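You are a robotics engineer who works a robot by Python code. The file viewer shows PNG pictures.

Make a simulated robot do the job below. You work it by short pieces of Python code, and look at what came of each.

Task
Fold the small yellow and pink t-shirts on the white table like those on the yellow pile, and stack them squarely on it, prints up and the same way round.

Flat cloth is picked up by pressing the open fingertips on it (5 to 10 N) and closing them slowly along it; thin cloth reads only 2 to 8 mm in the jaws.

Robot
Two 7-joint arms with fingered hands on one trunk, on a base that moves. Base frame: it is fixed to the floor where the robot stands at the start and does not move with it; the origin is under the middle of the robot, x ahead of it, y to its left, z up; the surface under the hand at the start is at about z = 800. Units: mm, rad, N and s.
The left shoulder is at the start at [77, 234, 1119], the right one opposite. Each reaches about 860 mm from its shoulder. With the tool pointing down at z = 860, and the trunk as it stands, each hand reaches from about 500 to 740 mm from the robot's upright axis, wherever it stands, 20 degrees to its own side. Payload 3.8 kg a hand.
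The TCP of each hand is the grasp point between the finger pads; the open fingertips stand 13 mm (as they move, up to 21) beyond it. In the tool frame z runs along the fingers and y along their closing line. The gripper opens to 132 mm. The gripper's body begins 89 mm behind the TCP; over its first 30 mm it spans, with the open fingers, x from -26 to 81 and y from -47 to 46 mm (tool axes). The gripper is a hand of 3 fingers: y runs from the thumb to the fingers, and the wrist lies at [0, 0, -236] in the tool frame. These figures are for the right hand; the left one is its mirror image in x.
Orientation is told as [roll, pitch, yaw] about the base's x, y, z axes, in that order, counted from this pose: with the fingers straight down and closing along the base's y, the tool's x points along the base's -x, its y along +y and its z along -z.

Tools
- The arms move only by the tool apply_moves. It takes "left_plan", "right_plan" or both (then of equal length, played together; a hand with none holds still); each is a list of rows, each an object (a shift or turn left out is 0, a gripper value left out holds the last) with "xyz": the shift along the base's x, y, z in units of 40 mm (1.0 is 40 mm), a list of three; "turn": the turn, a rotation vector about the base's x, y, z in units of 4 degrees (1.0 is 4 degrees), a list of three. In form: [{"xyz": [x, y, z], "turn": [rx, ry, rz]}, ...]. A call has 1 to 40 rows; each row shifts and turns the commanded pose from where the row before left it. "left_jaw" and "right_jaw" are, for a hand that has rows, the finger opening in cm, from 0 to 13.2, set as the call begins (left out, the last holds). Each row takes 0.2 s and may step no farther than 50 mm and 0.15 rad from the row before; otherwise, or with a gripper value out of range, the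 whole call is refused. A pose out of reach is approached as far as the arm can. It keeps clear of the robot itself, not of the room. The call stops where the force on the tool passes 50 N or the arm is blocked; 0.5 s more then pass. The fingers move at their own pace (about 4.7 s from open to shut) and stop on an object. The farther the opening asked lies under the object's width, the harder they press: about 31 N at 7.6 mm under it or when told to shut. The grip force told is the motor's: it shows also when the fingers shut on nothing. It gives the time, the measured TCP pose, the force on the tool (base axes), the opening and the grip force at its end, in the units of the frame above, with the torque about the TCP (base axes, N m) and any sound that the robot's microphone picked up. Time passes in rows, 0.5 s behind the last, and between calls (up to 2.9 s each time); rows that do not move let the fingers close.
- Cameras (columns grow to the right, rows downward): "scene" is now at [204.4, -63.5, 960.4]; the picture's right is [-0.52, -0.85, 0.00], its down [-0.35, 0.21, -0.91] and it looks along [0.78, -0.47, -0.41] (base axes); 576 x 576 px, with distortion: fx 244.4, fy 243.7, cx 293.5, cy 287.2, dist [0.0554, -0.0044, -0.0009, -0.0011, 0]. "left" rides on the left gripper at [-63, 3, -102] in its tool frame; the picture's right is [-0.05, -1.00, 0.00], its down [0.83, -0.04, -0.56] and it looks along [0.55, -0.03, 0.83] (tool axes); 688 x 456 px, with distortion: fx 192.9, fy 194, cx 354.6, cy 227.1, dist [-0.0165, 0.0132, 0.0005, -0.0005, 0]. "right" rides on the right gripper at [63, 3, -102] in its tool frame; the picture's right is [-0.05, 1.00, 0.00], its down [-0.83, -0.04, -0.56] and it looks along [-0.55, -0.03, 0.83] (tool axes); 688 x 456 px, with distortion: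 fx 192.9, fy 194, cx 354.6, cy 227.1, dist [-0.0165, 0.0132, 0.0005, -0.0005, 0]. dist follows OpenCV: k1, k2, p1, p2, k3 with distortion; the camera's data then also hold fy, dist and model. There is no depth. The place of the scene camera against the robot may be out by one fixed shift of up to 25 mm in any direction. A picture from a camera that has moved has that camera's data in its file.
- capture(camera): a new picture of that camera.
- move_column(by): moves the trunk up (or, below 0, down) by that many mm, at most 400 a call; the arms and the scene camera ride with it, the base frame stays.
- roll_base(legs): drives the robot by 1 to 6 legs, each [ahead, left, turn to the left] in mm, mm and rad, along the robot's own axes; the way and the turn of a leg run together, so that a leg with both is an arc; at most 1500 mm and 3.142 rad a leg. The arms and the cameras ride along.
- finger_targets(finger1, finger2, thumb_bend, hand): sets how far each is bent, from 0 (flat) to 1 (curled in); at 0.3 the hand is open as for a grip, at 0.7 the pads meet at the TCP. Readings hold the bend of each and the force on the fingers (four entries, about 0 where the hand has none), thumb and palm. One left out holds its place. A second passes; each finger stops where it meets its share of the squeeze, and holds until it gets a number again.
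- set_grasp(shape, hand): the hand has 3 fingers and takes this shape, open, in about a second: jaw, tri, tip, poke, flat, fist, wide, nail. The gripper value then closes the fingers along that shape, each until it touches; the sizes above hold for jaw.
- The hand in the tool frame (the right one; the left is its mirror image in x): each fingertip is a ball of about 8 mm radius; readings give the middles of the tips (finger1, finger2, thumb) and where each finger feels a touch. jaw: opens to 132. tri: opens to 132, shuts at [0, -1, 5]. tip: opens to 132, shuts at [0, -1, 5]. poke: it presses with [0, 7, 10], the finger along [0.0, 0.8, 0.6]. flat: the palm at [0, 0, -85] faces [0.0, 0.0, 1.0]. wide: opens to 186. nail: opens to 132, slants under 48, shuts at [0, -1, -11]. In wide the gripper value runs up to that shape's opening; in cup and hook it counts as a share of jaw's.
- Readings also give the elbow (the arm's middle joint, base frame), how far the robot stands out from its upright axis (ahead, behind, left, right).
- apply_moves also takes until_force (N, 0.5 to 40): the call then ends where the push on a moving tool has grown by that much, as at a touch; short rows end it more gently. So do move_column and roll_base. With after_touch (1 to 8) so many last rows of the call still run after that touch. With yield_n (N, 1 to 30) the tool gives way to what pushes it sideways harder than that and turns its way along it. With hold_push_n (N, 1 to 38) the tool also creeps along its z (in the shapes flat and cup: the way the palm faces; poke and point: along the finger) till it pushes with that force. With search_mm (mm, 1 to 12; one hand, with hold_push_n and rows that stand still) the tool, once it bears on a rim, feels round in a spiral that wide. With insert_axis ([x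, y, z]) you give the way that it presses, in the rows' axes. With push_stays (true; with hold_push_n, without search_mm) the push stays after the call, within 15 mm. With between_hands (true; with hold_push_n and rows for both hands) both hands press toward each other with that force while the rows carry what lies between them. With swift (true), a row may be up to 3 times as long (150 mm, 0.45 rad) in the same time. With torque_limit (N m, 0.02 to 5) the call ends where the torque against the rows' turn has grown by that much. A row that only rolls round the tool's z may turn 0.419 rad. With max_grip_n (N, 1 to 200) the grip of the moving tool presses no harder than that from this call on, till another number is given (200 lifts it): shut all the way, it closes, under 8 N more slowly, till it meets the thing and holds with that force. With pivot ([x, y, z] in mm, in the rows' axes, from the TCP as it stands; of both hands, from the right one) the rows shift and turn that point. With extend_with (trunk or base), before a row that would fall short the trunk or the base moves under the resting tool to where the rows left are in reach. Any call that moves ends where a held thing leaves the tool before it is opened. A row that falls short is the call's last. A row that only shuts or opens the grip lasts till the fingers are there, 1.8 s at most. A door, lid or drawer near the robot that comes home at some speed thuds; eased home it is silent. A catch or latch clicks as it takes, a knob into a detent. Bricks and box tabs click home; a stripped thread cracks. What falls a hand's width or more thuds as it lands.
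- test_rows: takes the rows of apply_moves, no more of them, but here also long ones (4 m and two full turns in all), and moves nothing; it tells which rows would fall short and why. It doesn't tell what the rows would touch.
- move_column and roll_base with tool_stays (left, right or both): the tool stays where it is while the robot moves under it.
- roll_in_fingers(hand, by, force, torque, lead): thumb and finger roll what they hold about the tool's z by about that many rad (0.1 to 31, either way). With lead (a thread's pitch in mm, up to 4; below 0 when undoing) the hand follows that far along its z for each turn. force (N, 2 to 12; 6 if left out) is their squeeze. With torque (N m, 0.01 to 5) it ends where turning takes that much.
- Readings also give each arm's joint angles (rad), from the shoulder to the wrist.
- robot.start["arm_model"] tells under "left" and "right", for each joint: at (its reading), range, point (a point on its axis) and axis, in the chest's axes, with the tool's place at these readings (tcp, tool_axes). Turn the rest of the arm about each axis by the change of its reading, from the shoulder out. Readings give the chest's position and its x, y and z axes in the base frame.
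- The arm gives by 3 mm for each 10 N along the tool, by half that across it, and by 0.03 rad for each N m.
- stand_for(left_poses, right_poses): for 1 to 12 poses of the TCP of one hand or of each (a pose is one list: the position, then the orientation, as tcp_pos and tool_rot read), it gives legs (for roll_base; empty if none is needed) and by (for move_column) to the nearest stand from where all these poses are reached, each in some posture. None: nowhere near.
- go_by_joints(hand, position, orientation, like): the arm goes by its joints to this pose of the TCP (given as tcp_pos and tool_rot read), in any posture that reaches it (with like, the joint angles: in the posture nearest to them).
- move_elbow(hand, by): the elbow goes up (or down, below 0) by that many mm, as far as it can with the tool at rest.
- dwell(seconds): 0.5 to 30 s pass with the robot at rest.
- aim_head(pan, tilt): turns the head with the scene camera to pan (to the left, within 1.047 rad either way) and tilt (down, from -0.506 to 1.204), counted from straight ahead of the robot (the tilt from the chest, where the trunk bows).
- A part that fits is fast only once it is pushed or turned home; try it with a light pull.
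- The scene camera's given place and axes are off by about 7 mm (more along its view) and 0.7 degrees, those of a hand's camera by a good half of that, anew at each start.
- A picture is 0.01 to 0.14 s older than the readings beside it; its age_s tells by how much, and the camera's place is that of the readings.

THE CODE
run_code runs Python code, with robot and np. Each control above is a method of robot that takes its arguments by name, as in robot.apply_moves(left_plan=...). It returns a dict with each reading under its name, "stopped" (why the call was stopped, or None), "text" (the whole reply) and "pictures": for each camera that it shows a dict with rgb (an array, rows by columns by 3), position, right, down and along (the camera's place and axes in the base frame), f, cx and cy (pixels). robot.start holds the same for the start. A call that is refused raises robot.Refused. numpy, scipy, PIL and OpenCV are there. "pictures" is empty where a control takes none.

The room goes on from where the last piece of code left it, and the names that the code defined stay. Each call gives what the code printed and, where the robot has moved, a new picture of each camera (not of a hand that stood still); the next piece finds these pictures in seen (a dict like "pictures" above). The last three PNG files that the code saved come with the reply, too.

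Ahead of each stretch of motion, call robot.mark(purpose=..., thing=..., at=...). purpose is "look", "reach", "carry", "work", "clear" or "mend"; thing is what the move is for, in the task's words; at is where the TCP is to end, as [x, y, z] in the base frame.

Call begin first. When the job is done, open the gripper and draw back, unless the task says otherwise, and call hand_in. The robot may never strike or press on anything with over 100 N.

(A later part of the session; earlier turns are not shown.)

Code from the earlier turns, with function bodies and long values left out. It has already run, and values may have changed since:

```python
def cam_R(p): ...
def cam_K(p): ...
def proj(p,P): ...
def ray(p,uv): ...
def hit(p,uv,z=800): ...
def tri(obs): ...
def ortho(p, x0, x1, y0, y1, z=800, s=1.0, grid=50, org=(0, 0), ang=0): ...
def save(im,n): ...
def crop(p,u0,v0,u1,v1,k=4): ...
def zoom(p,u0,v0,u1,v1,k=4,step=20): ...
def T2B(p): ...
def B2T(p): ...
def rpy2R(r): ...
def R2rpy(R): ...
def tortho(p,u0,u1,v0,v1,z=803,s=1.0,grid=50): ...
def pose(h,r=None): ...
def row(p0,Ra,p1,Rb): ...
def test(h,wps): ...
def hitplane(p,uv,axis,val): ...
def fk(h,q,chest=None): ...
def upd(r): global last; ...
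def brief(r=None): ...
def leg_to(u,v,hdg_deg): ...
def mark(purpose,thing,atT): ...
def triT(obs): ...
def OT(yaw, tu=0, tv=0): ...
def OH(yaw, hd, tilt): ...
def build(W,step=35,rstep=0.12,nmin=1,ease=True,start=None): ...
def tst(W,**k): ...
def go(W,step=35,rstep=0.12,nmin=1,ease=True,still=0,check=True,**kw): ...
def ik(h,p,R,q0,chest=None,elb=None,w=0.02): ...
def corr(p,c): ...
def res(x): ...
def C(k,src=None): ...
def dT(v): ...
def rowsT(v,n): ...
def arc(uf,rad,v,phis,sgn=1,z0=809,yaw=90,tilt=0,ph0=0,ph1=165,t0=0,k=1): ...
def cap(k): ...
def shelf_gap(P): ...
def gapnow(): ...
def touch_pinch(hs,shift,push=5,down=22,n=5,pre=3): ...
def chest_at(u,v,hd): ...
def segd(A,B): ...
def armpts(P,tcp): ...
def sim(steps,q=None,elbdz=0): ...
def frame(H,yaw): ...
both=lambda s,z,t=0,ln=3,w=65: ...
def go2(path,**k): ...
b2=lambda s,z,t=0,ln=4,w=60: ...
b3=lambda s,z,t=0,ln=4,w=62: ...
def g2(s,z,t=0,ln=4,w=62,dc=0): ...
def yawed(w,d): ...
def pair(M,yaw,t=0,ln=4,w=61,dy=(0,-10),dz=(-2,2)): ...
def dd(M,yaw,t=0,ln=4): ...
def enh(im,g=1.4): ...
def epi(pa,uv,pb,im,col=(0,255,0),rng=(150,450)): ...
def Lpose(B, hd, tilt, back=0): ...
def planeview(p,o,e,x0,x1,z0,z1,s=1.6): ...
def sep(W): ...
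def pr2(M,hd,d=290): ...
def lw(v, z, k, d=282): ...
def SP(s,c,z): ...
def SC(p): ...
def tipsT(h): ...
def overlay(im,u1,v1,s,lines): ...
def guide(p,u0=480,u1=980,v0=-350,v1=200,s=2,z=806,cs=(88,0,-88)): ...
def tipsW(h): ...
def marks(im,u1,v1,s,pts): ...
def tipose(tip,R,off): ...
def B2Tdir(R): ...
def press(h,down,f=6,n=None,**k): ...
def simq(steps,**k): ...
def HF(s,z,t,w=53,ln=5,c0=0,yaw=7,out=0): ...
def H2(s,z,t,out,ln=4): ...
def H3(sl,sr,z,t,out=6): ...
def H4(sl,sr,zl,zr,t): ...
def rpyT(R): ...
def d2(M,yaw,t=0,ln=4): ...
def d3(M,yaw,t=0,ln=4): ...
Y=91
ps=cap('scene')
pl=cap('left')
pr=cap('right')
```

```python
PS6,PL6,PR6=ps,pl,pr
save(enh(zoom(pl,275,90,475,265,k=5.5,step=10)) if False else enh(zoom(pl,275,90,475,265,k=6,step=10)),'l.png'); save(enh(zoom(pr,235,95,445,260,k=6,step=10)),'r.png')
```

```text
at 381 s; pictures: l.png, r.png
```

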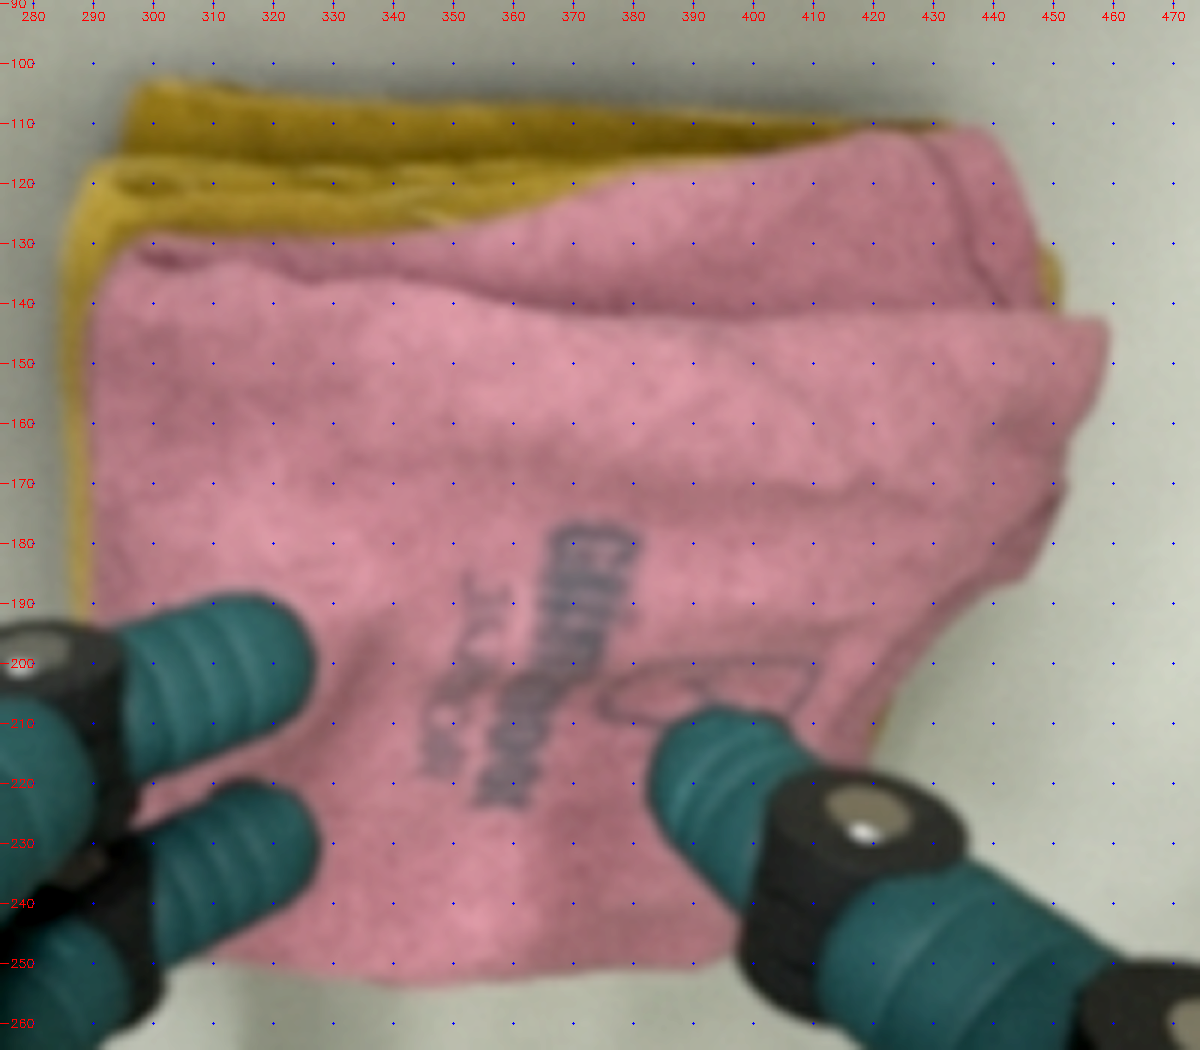

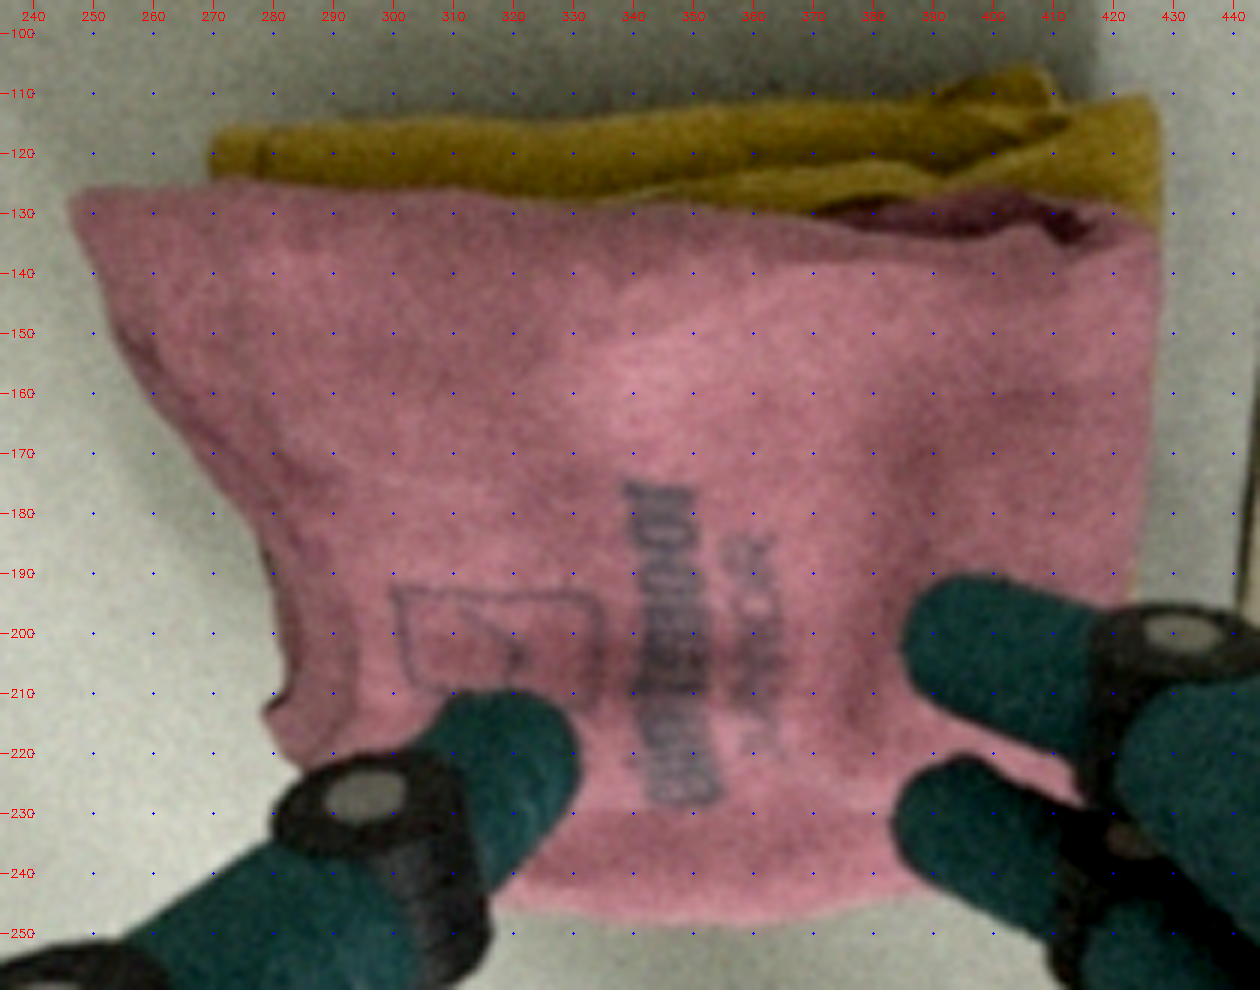

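```python
def t_(n,o):
    p,res=triT(o); print(n,np.round(p),np.round([np.linalg.norm(x) for x in res],1))
t_('pink shoulder L',[(PS6,(154,321)),(PL6,(459,143))])
t_('pink hem L',[(PS6,(152,352)),(PL6,(438,111))])
t_('pink nose L',[(PS6,(306,352)),(PL6,(296,131))])
t_('pink nose R',[(PS6,(359,300)),(PR6,(426,133))])
t_('yellow nose L',[(PS6,(305,378)),(PL6,(291,118))])
t_('yellow nose R',[(PS6,(360,322)),(PR6,(426,111))])
t_('pile nose L',[(PS6,(296,433)),(PL6,(299,104))])
t_('G',[(PS6,(254,308)),(PL6,(373,177)),(PR6,(348,229))])
t_('r',[(PL6,(358,224)),(PR6,(344,175))])
t_('logo top R',[(PL6,(404,212)),(PR6,(300,193))])
t_('neck L',[(PL6,(445,186)),(PR6,(278,213))])
for z in (870,880,890): print('sh R',hitplane(PR6,(246,127),2,z))
for z in (815,825): print('pile far R',hitplane(PR6,(270,117),2,z),'pile near R',hitplane(PR6,(408,106),2,z))
print('pile far L',hitplane(PS6,(144,381),2,803))
for u in (560,600): print('top silhouette',hitplane(PS6,(300,283),0,u),hitplane(PS6,(220,294),0,u+50))
```

```text
pink shoulder L [ 677. -441.  880.] [3.1 3. ]
pink hem L [ 645. -413.  862.] [4.3 3.9]
pink nose L [ 486. -440.  884.] [3.6 3.2]
pink nose R [ 473. -597.  885.] [0.2 0.4]
yellow nose L [ 483. -432.  865.] [2.8 2.3]
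yellow nose R [ 473. -609.  849.] [0.4 0.5]
pile nose L [ 491. -426.  814.] [5.1 3.7]
G [ 570. -484.  892.] [4.4 4.9 1.9]
r [ 567. -558.  875.] [0.9 1. ]
logo top R [ 635. -538.  878.] [0.5 0.5]
neck L [ 694. -500.  872.] [0.4 0.3]
sh R [ 678.1 -625.3  870. ]
sh R [ 669.  -626.4  880. ]
sh R [ 659.8 -627.5  890. ]
pile far R [ 680.5 -625.8  815. ] pile near R [ 491.9 -610.9  815. ]
pile far R [ 673.2 -626.6  825. ] pile near R [ 491.5 -612.4  825. ]
pile far L [ 691.5 -430.6  803. ]
top silhouette [ 560.  -595.4  901. ] [ 610.  -481.9  908.1]
top silhouette [ 600.  -682.3  877.9] [ 650.  -523.9  892.3]
at 381 s; pictures: none, as the robot has not moved
```

```python
mark('work','pink t-shirt on the stack, pat flat',[618,-528,879])
r=go2([d3([590,-526,965],Y,-32),d3([618,-528,925],Y,-40)],step=14,left_jaw=0,right_jaw=0)
rows=[{'xyz':[0,0,-4.6/40]} for _ in range(10)]
r=upd(robot.apply_moves(left_plan=rows,right_plan=rows,until_force=3)); print(r['stopped']); brief()
ps=cap('scene'); save(enh(zoom(ps,100,220,420,450,k=4,step=20)),'s.png')
```

```text
t 384.1 stopped None
left T [ 616.8 -472.5  923.1] rpyT [-40.3   5.   90.9] F [-0.2 -0.4  0.4] gap 0.0 grip 3.4 elb [ 593. -207. 1198.] q [ 2.4  0.  -1.7  1.3 -1.8  1.6  2.3]
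right T [ 618.9 -584.6  927.8] rpyT [-39.3  -8.7  86. ] F [ 0.4 -1.8  1.2] gap 0.0 grip 3.0 elb [ 178. -665. 1142.] q [ 1.2  1.6 -0.9  2.1  1.4 -0.8 -2.6]
base T [ 259. -101.] hdgT -28.2
None
t 386.5 stopped None
left T [ 616.3 -472.6  877.5] rpyT [-40.1   4.9  90.9] F [ 0.2 -0.7  2.3] gap 0.0 grip 30.7 elb [ 591. -213. 1170.] q [ 2.3 -0.  -1.7  1.3 -1.8  1.5  2.3]
right T [ 618.8 -583.3  882. ] rpyT [-39.2  -8.7  86. ] F [-0.  -1.4  2.3] gap 0.0 grip 30.7 elb [ 182. -667. 1122.] q [ 1.2  1.6 -0.9  2.1  1.3 -0.7 -2.6]
base T [ 259. -101.] hdgT -28.2
at 387 s; pictures: scene, right, left, s.png
```

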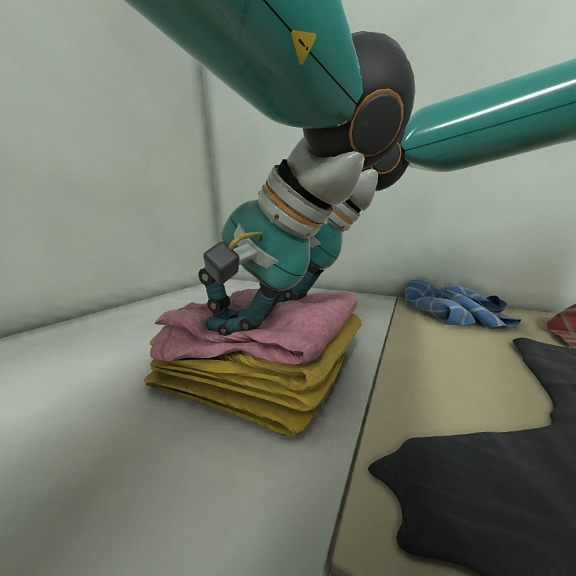

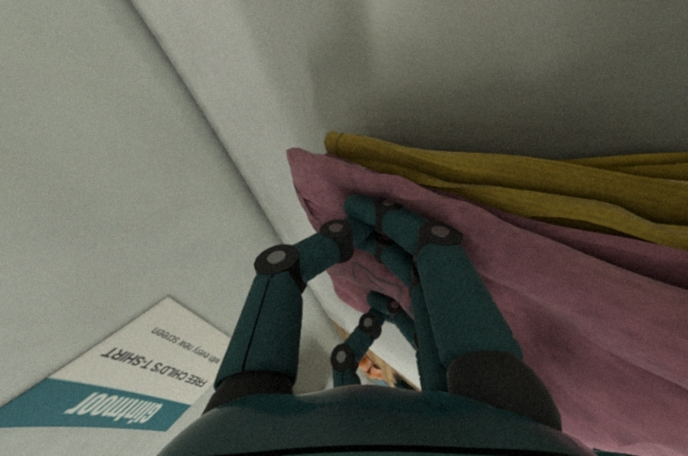

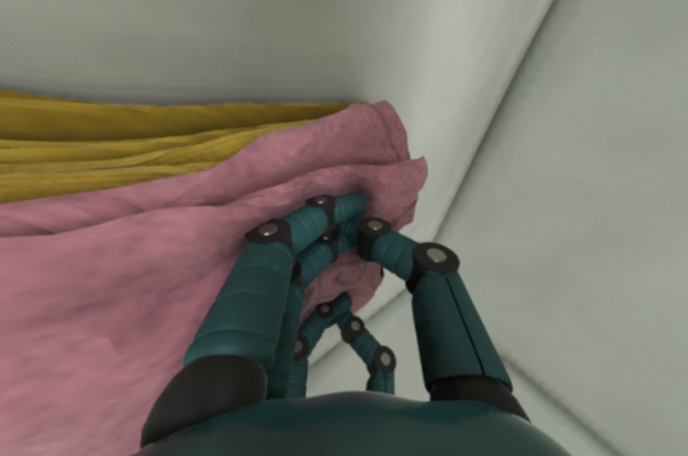

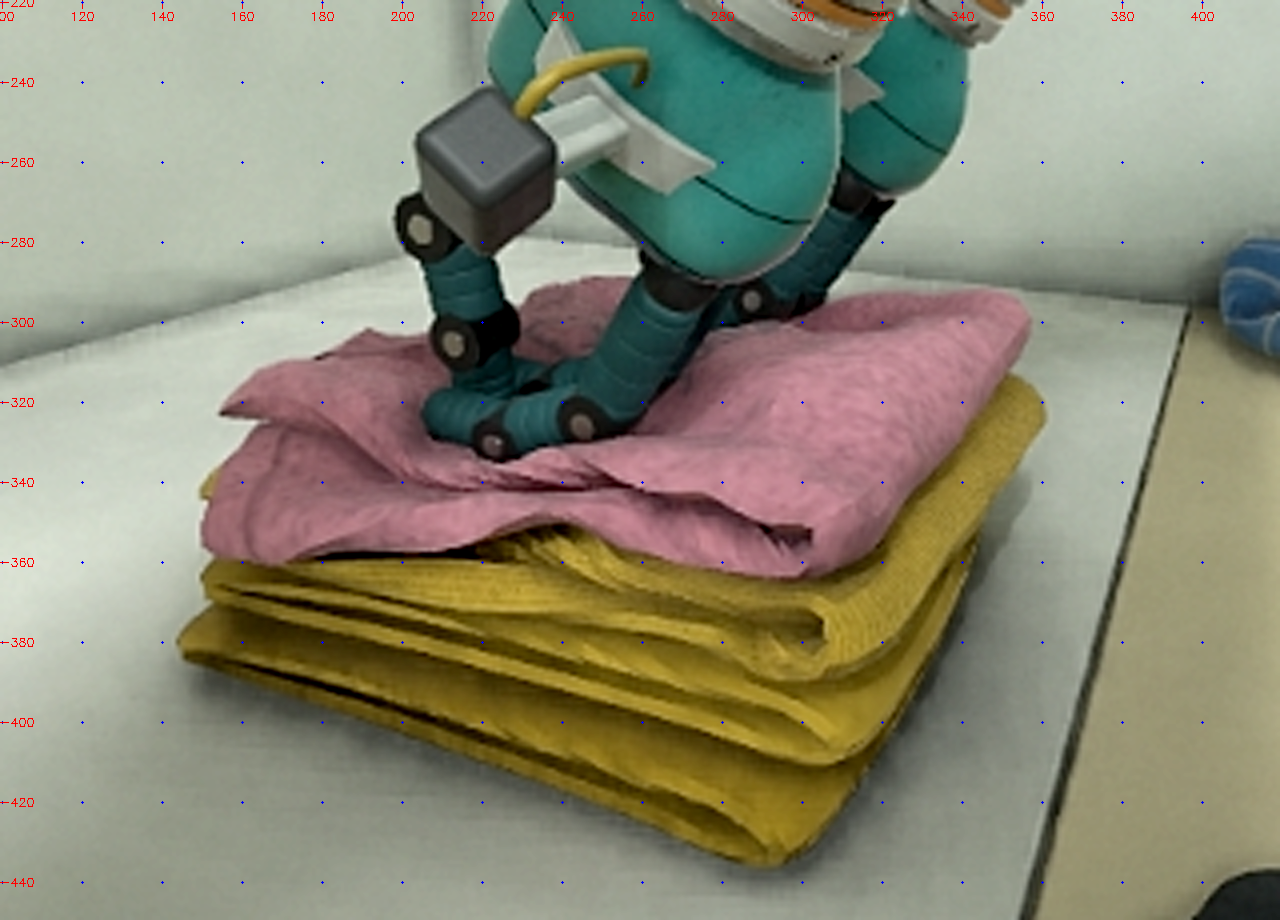

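```python
mark('clear','the stack',[575,-515,1075])
r=go2([d3([618,-528,925],Y,-40)],step=16)
r=go2([d3([605,-524,985],Y,-28),d3([575,-515,1075],Y,-10)],step=16,left_jaw=8,right_jaw=8,still=2)
ps=cap('scene'); pl=cap('left'); pr=cap('right')
save(enh(zoom(ps,100,220,420,450,k=4,step=20)),'s.png')
save(tortho(pl,440,780,-690,-350,z=878,s=2.8),'l.png'); save(tortho(pr,440,780,-690,-350,z=878,s=2.8),'r.png')
```

```text
t 388.2 stopped None
left T [ 616.9 -472.2  921.6] rpyT [-40.1   4.9  91.4] F [-0.1 -0.4  0.3] gap 0.0 grip 28.9 elb [ 593. -207. 1196.] q [ 2.3  0.  -1.7  1.3 -1.8  1.6  2.3]
right T [ 618.3 -584.4  926.9] rpyT [-39.2  -8.7  86. ] F [ 0.4 -1.9  0.3] gap 0.0 grip 22.8 elb [ 177. -665. 1141.] q [ 1.2  1.6 -0.9  2.1  1.4 -0.8 -2.6]
base T [ 259. -101.] hdgT -28.2
t 391.6 stopped None
left T [ 574.8 -460.2 1072.9] rpyT [-9.7  4.6 92.8] F [ 0.2 -0.6 -0.5] gap 81.1 grip 0.0 elb [ 624. -162. 1258.] q [ 2.4  0.2 -1.3  1.2 -1.4  1.7  2. ]
right T [ 576.4 -569.9 1077.9] rpyT [-9.6 -5.8 83.2] F [ 0.  -0.3 -0.5] gap 81.0 grip 0.1 elb [ 271. -656. 1184.] q [ 1.8  1.4 -0.8  1.7  1.9 -1.8 -2.7]
base T [ 259. -101.] hdgT -28.2
at 392 s; pictures: scene, right, left, s.png, l.png, r.png
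```

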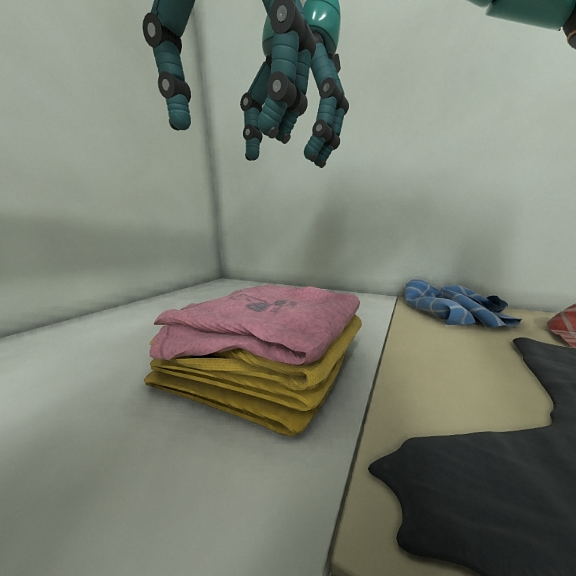

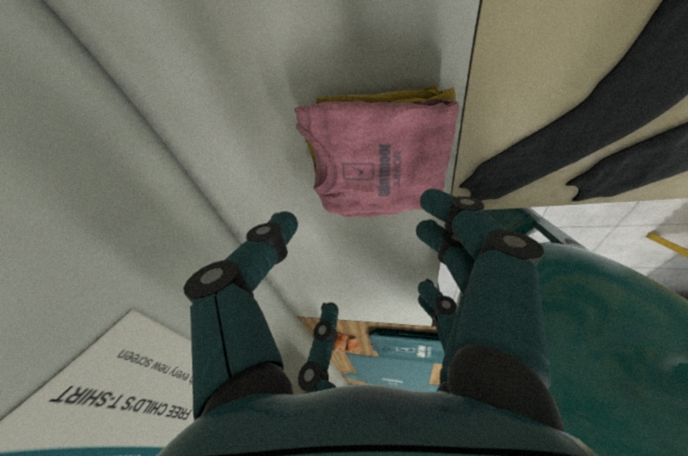

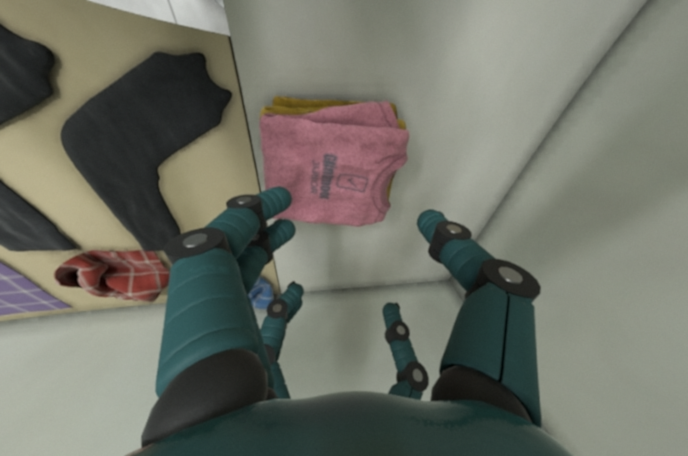

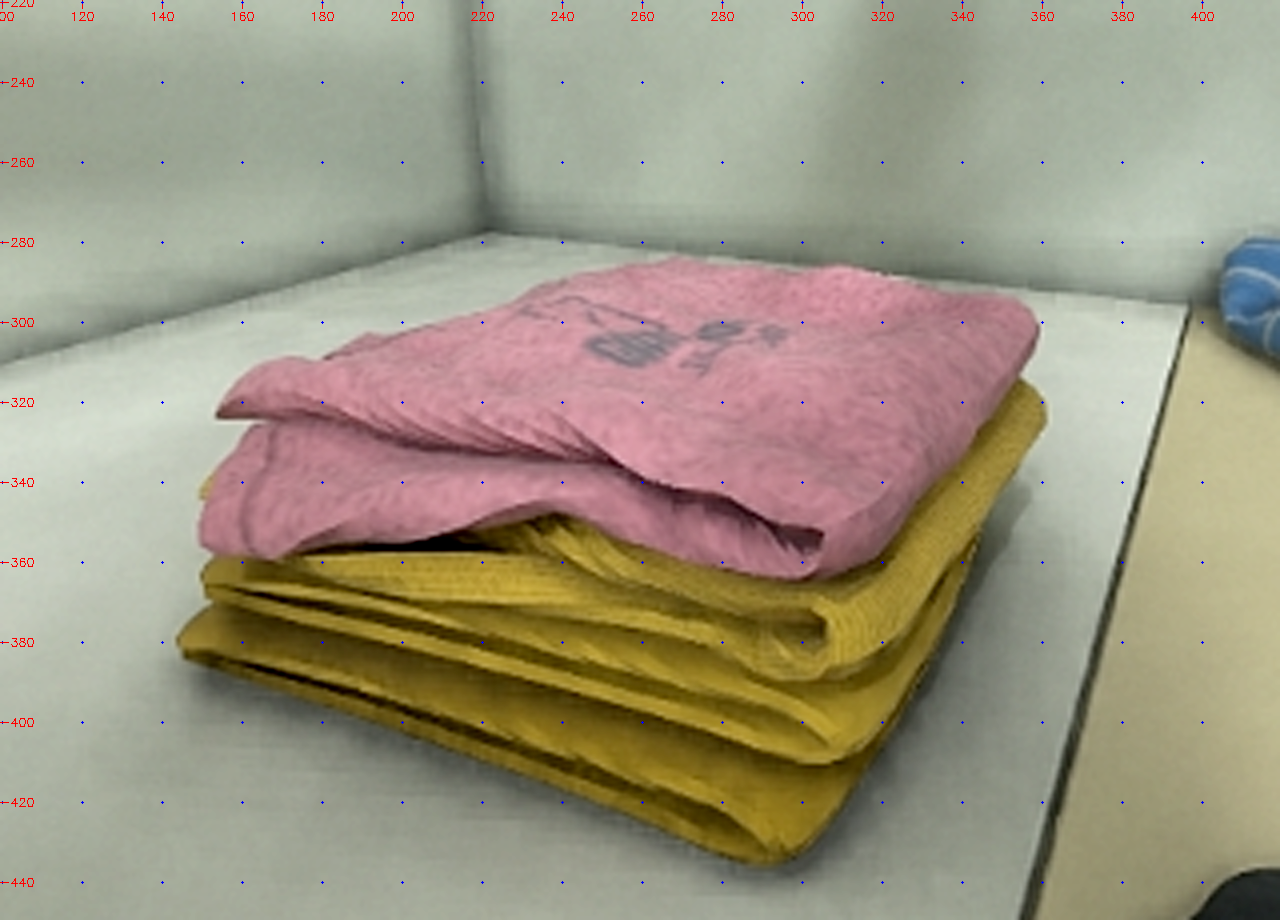

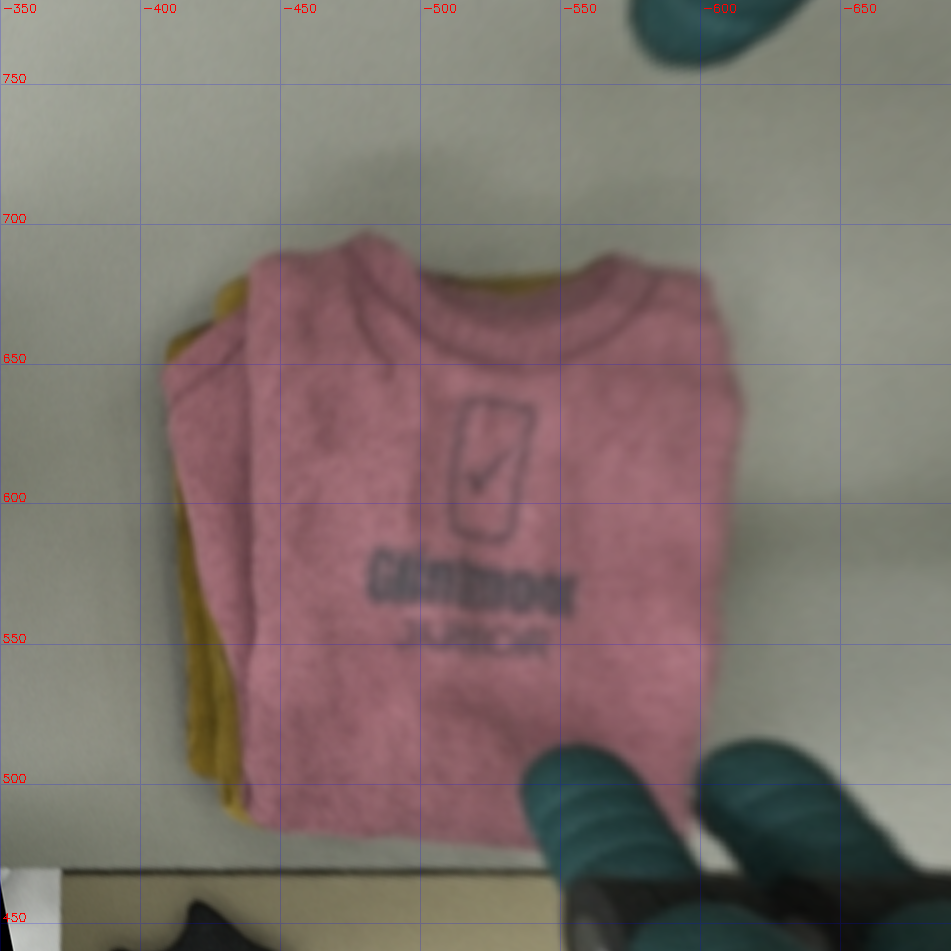

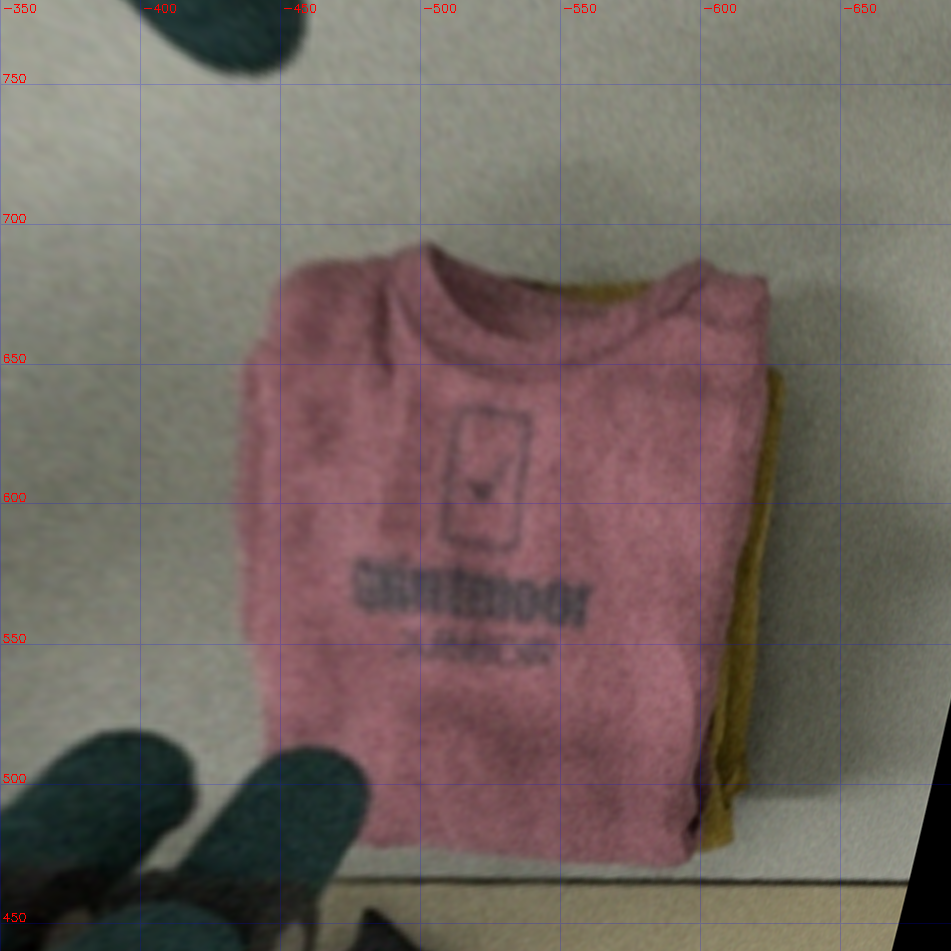

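Request:
hand_in()

```text
Handed in.
```

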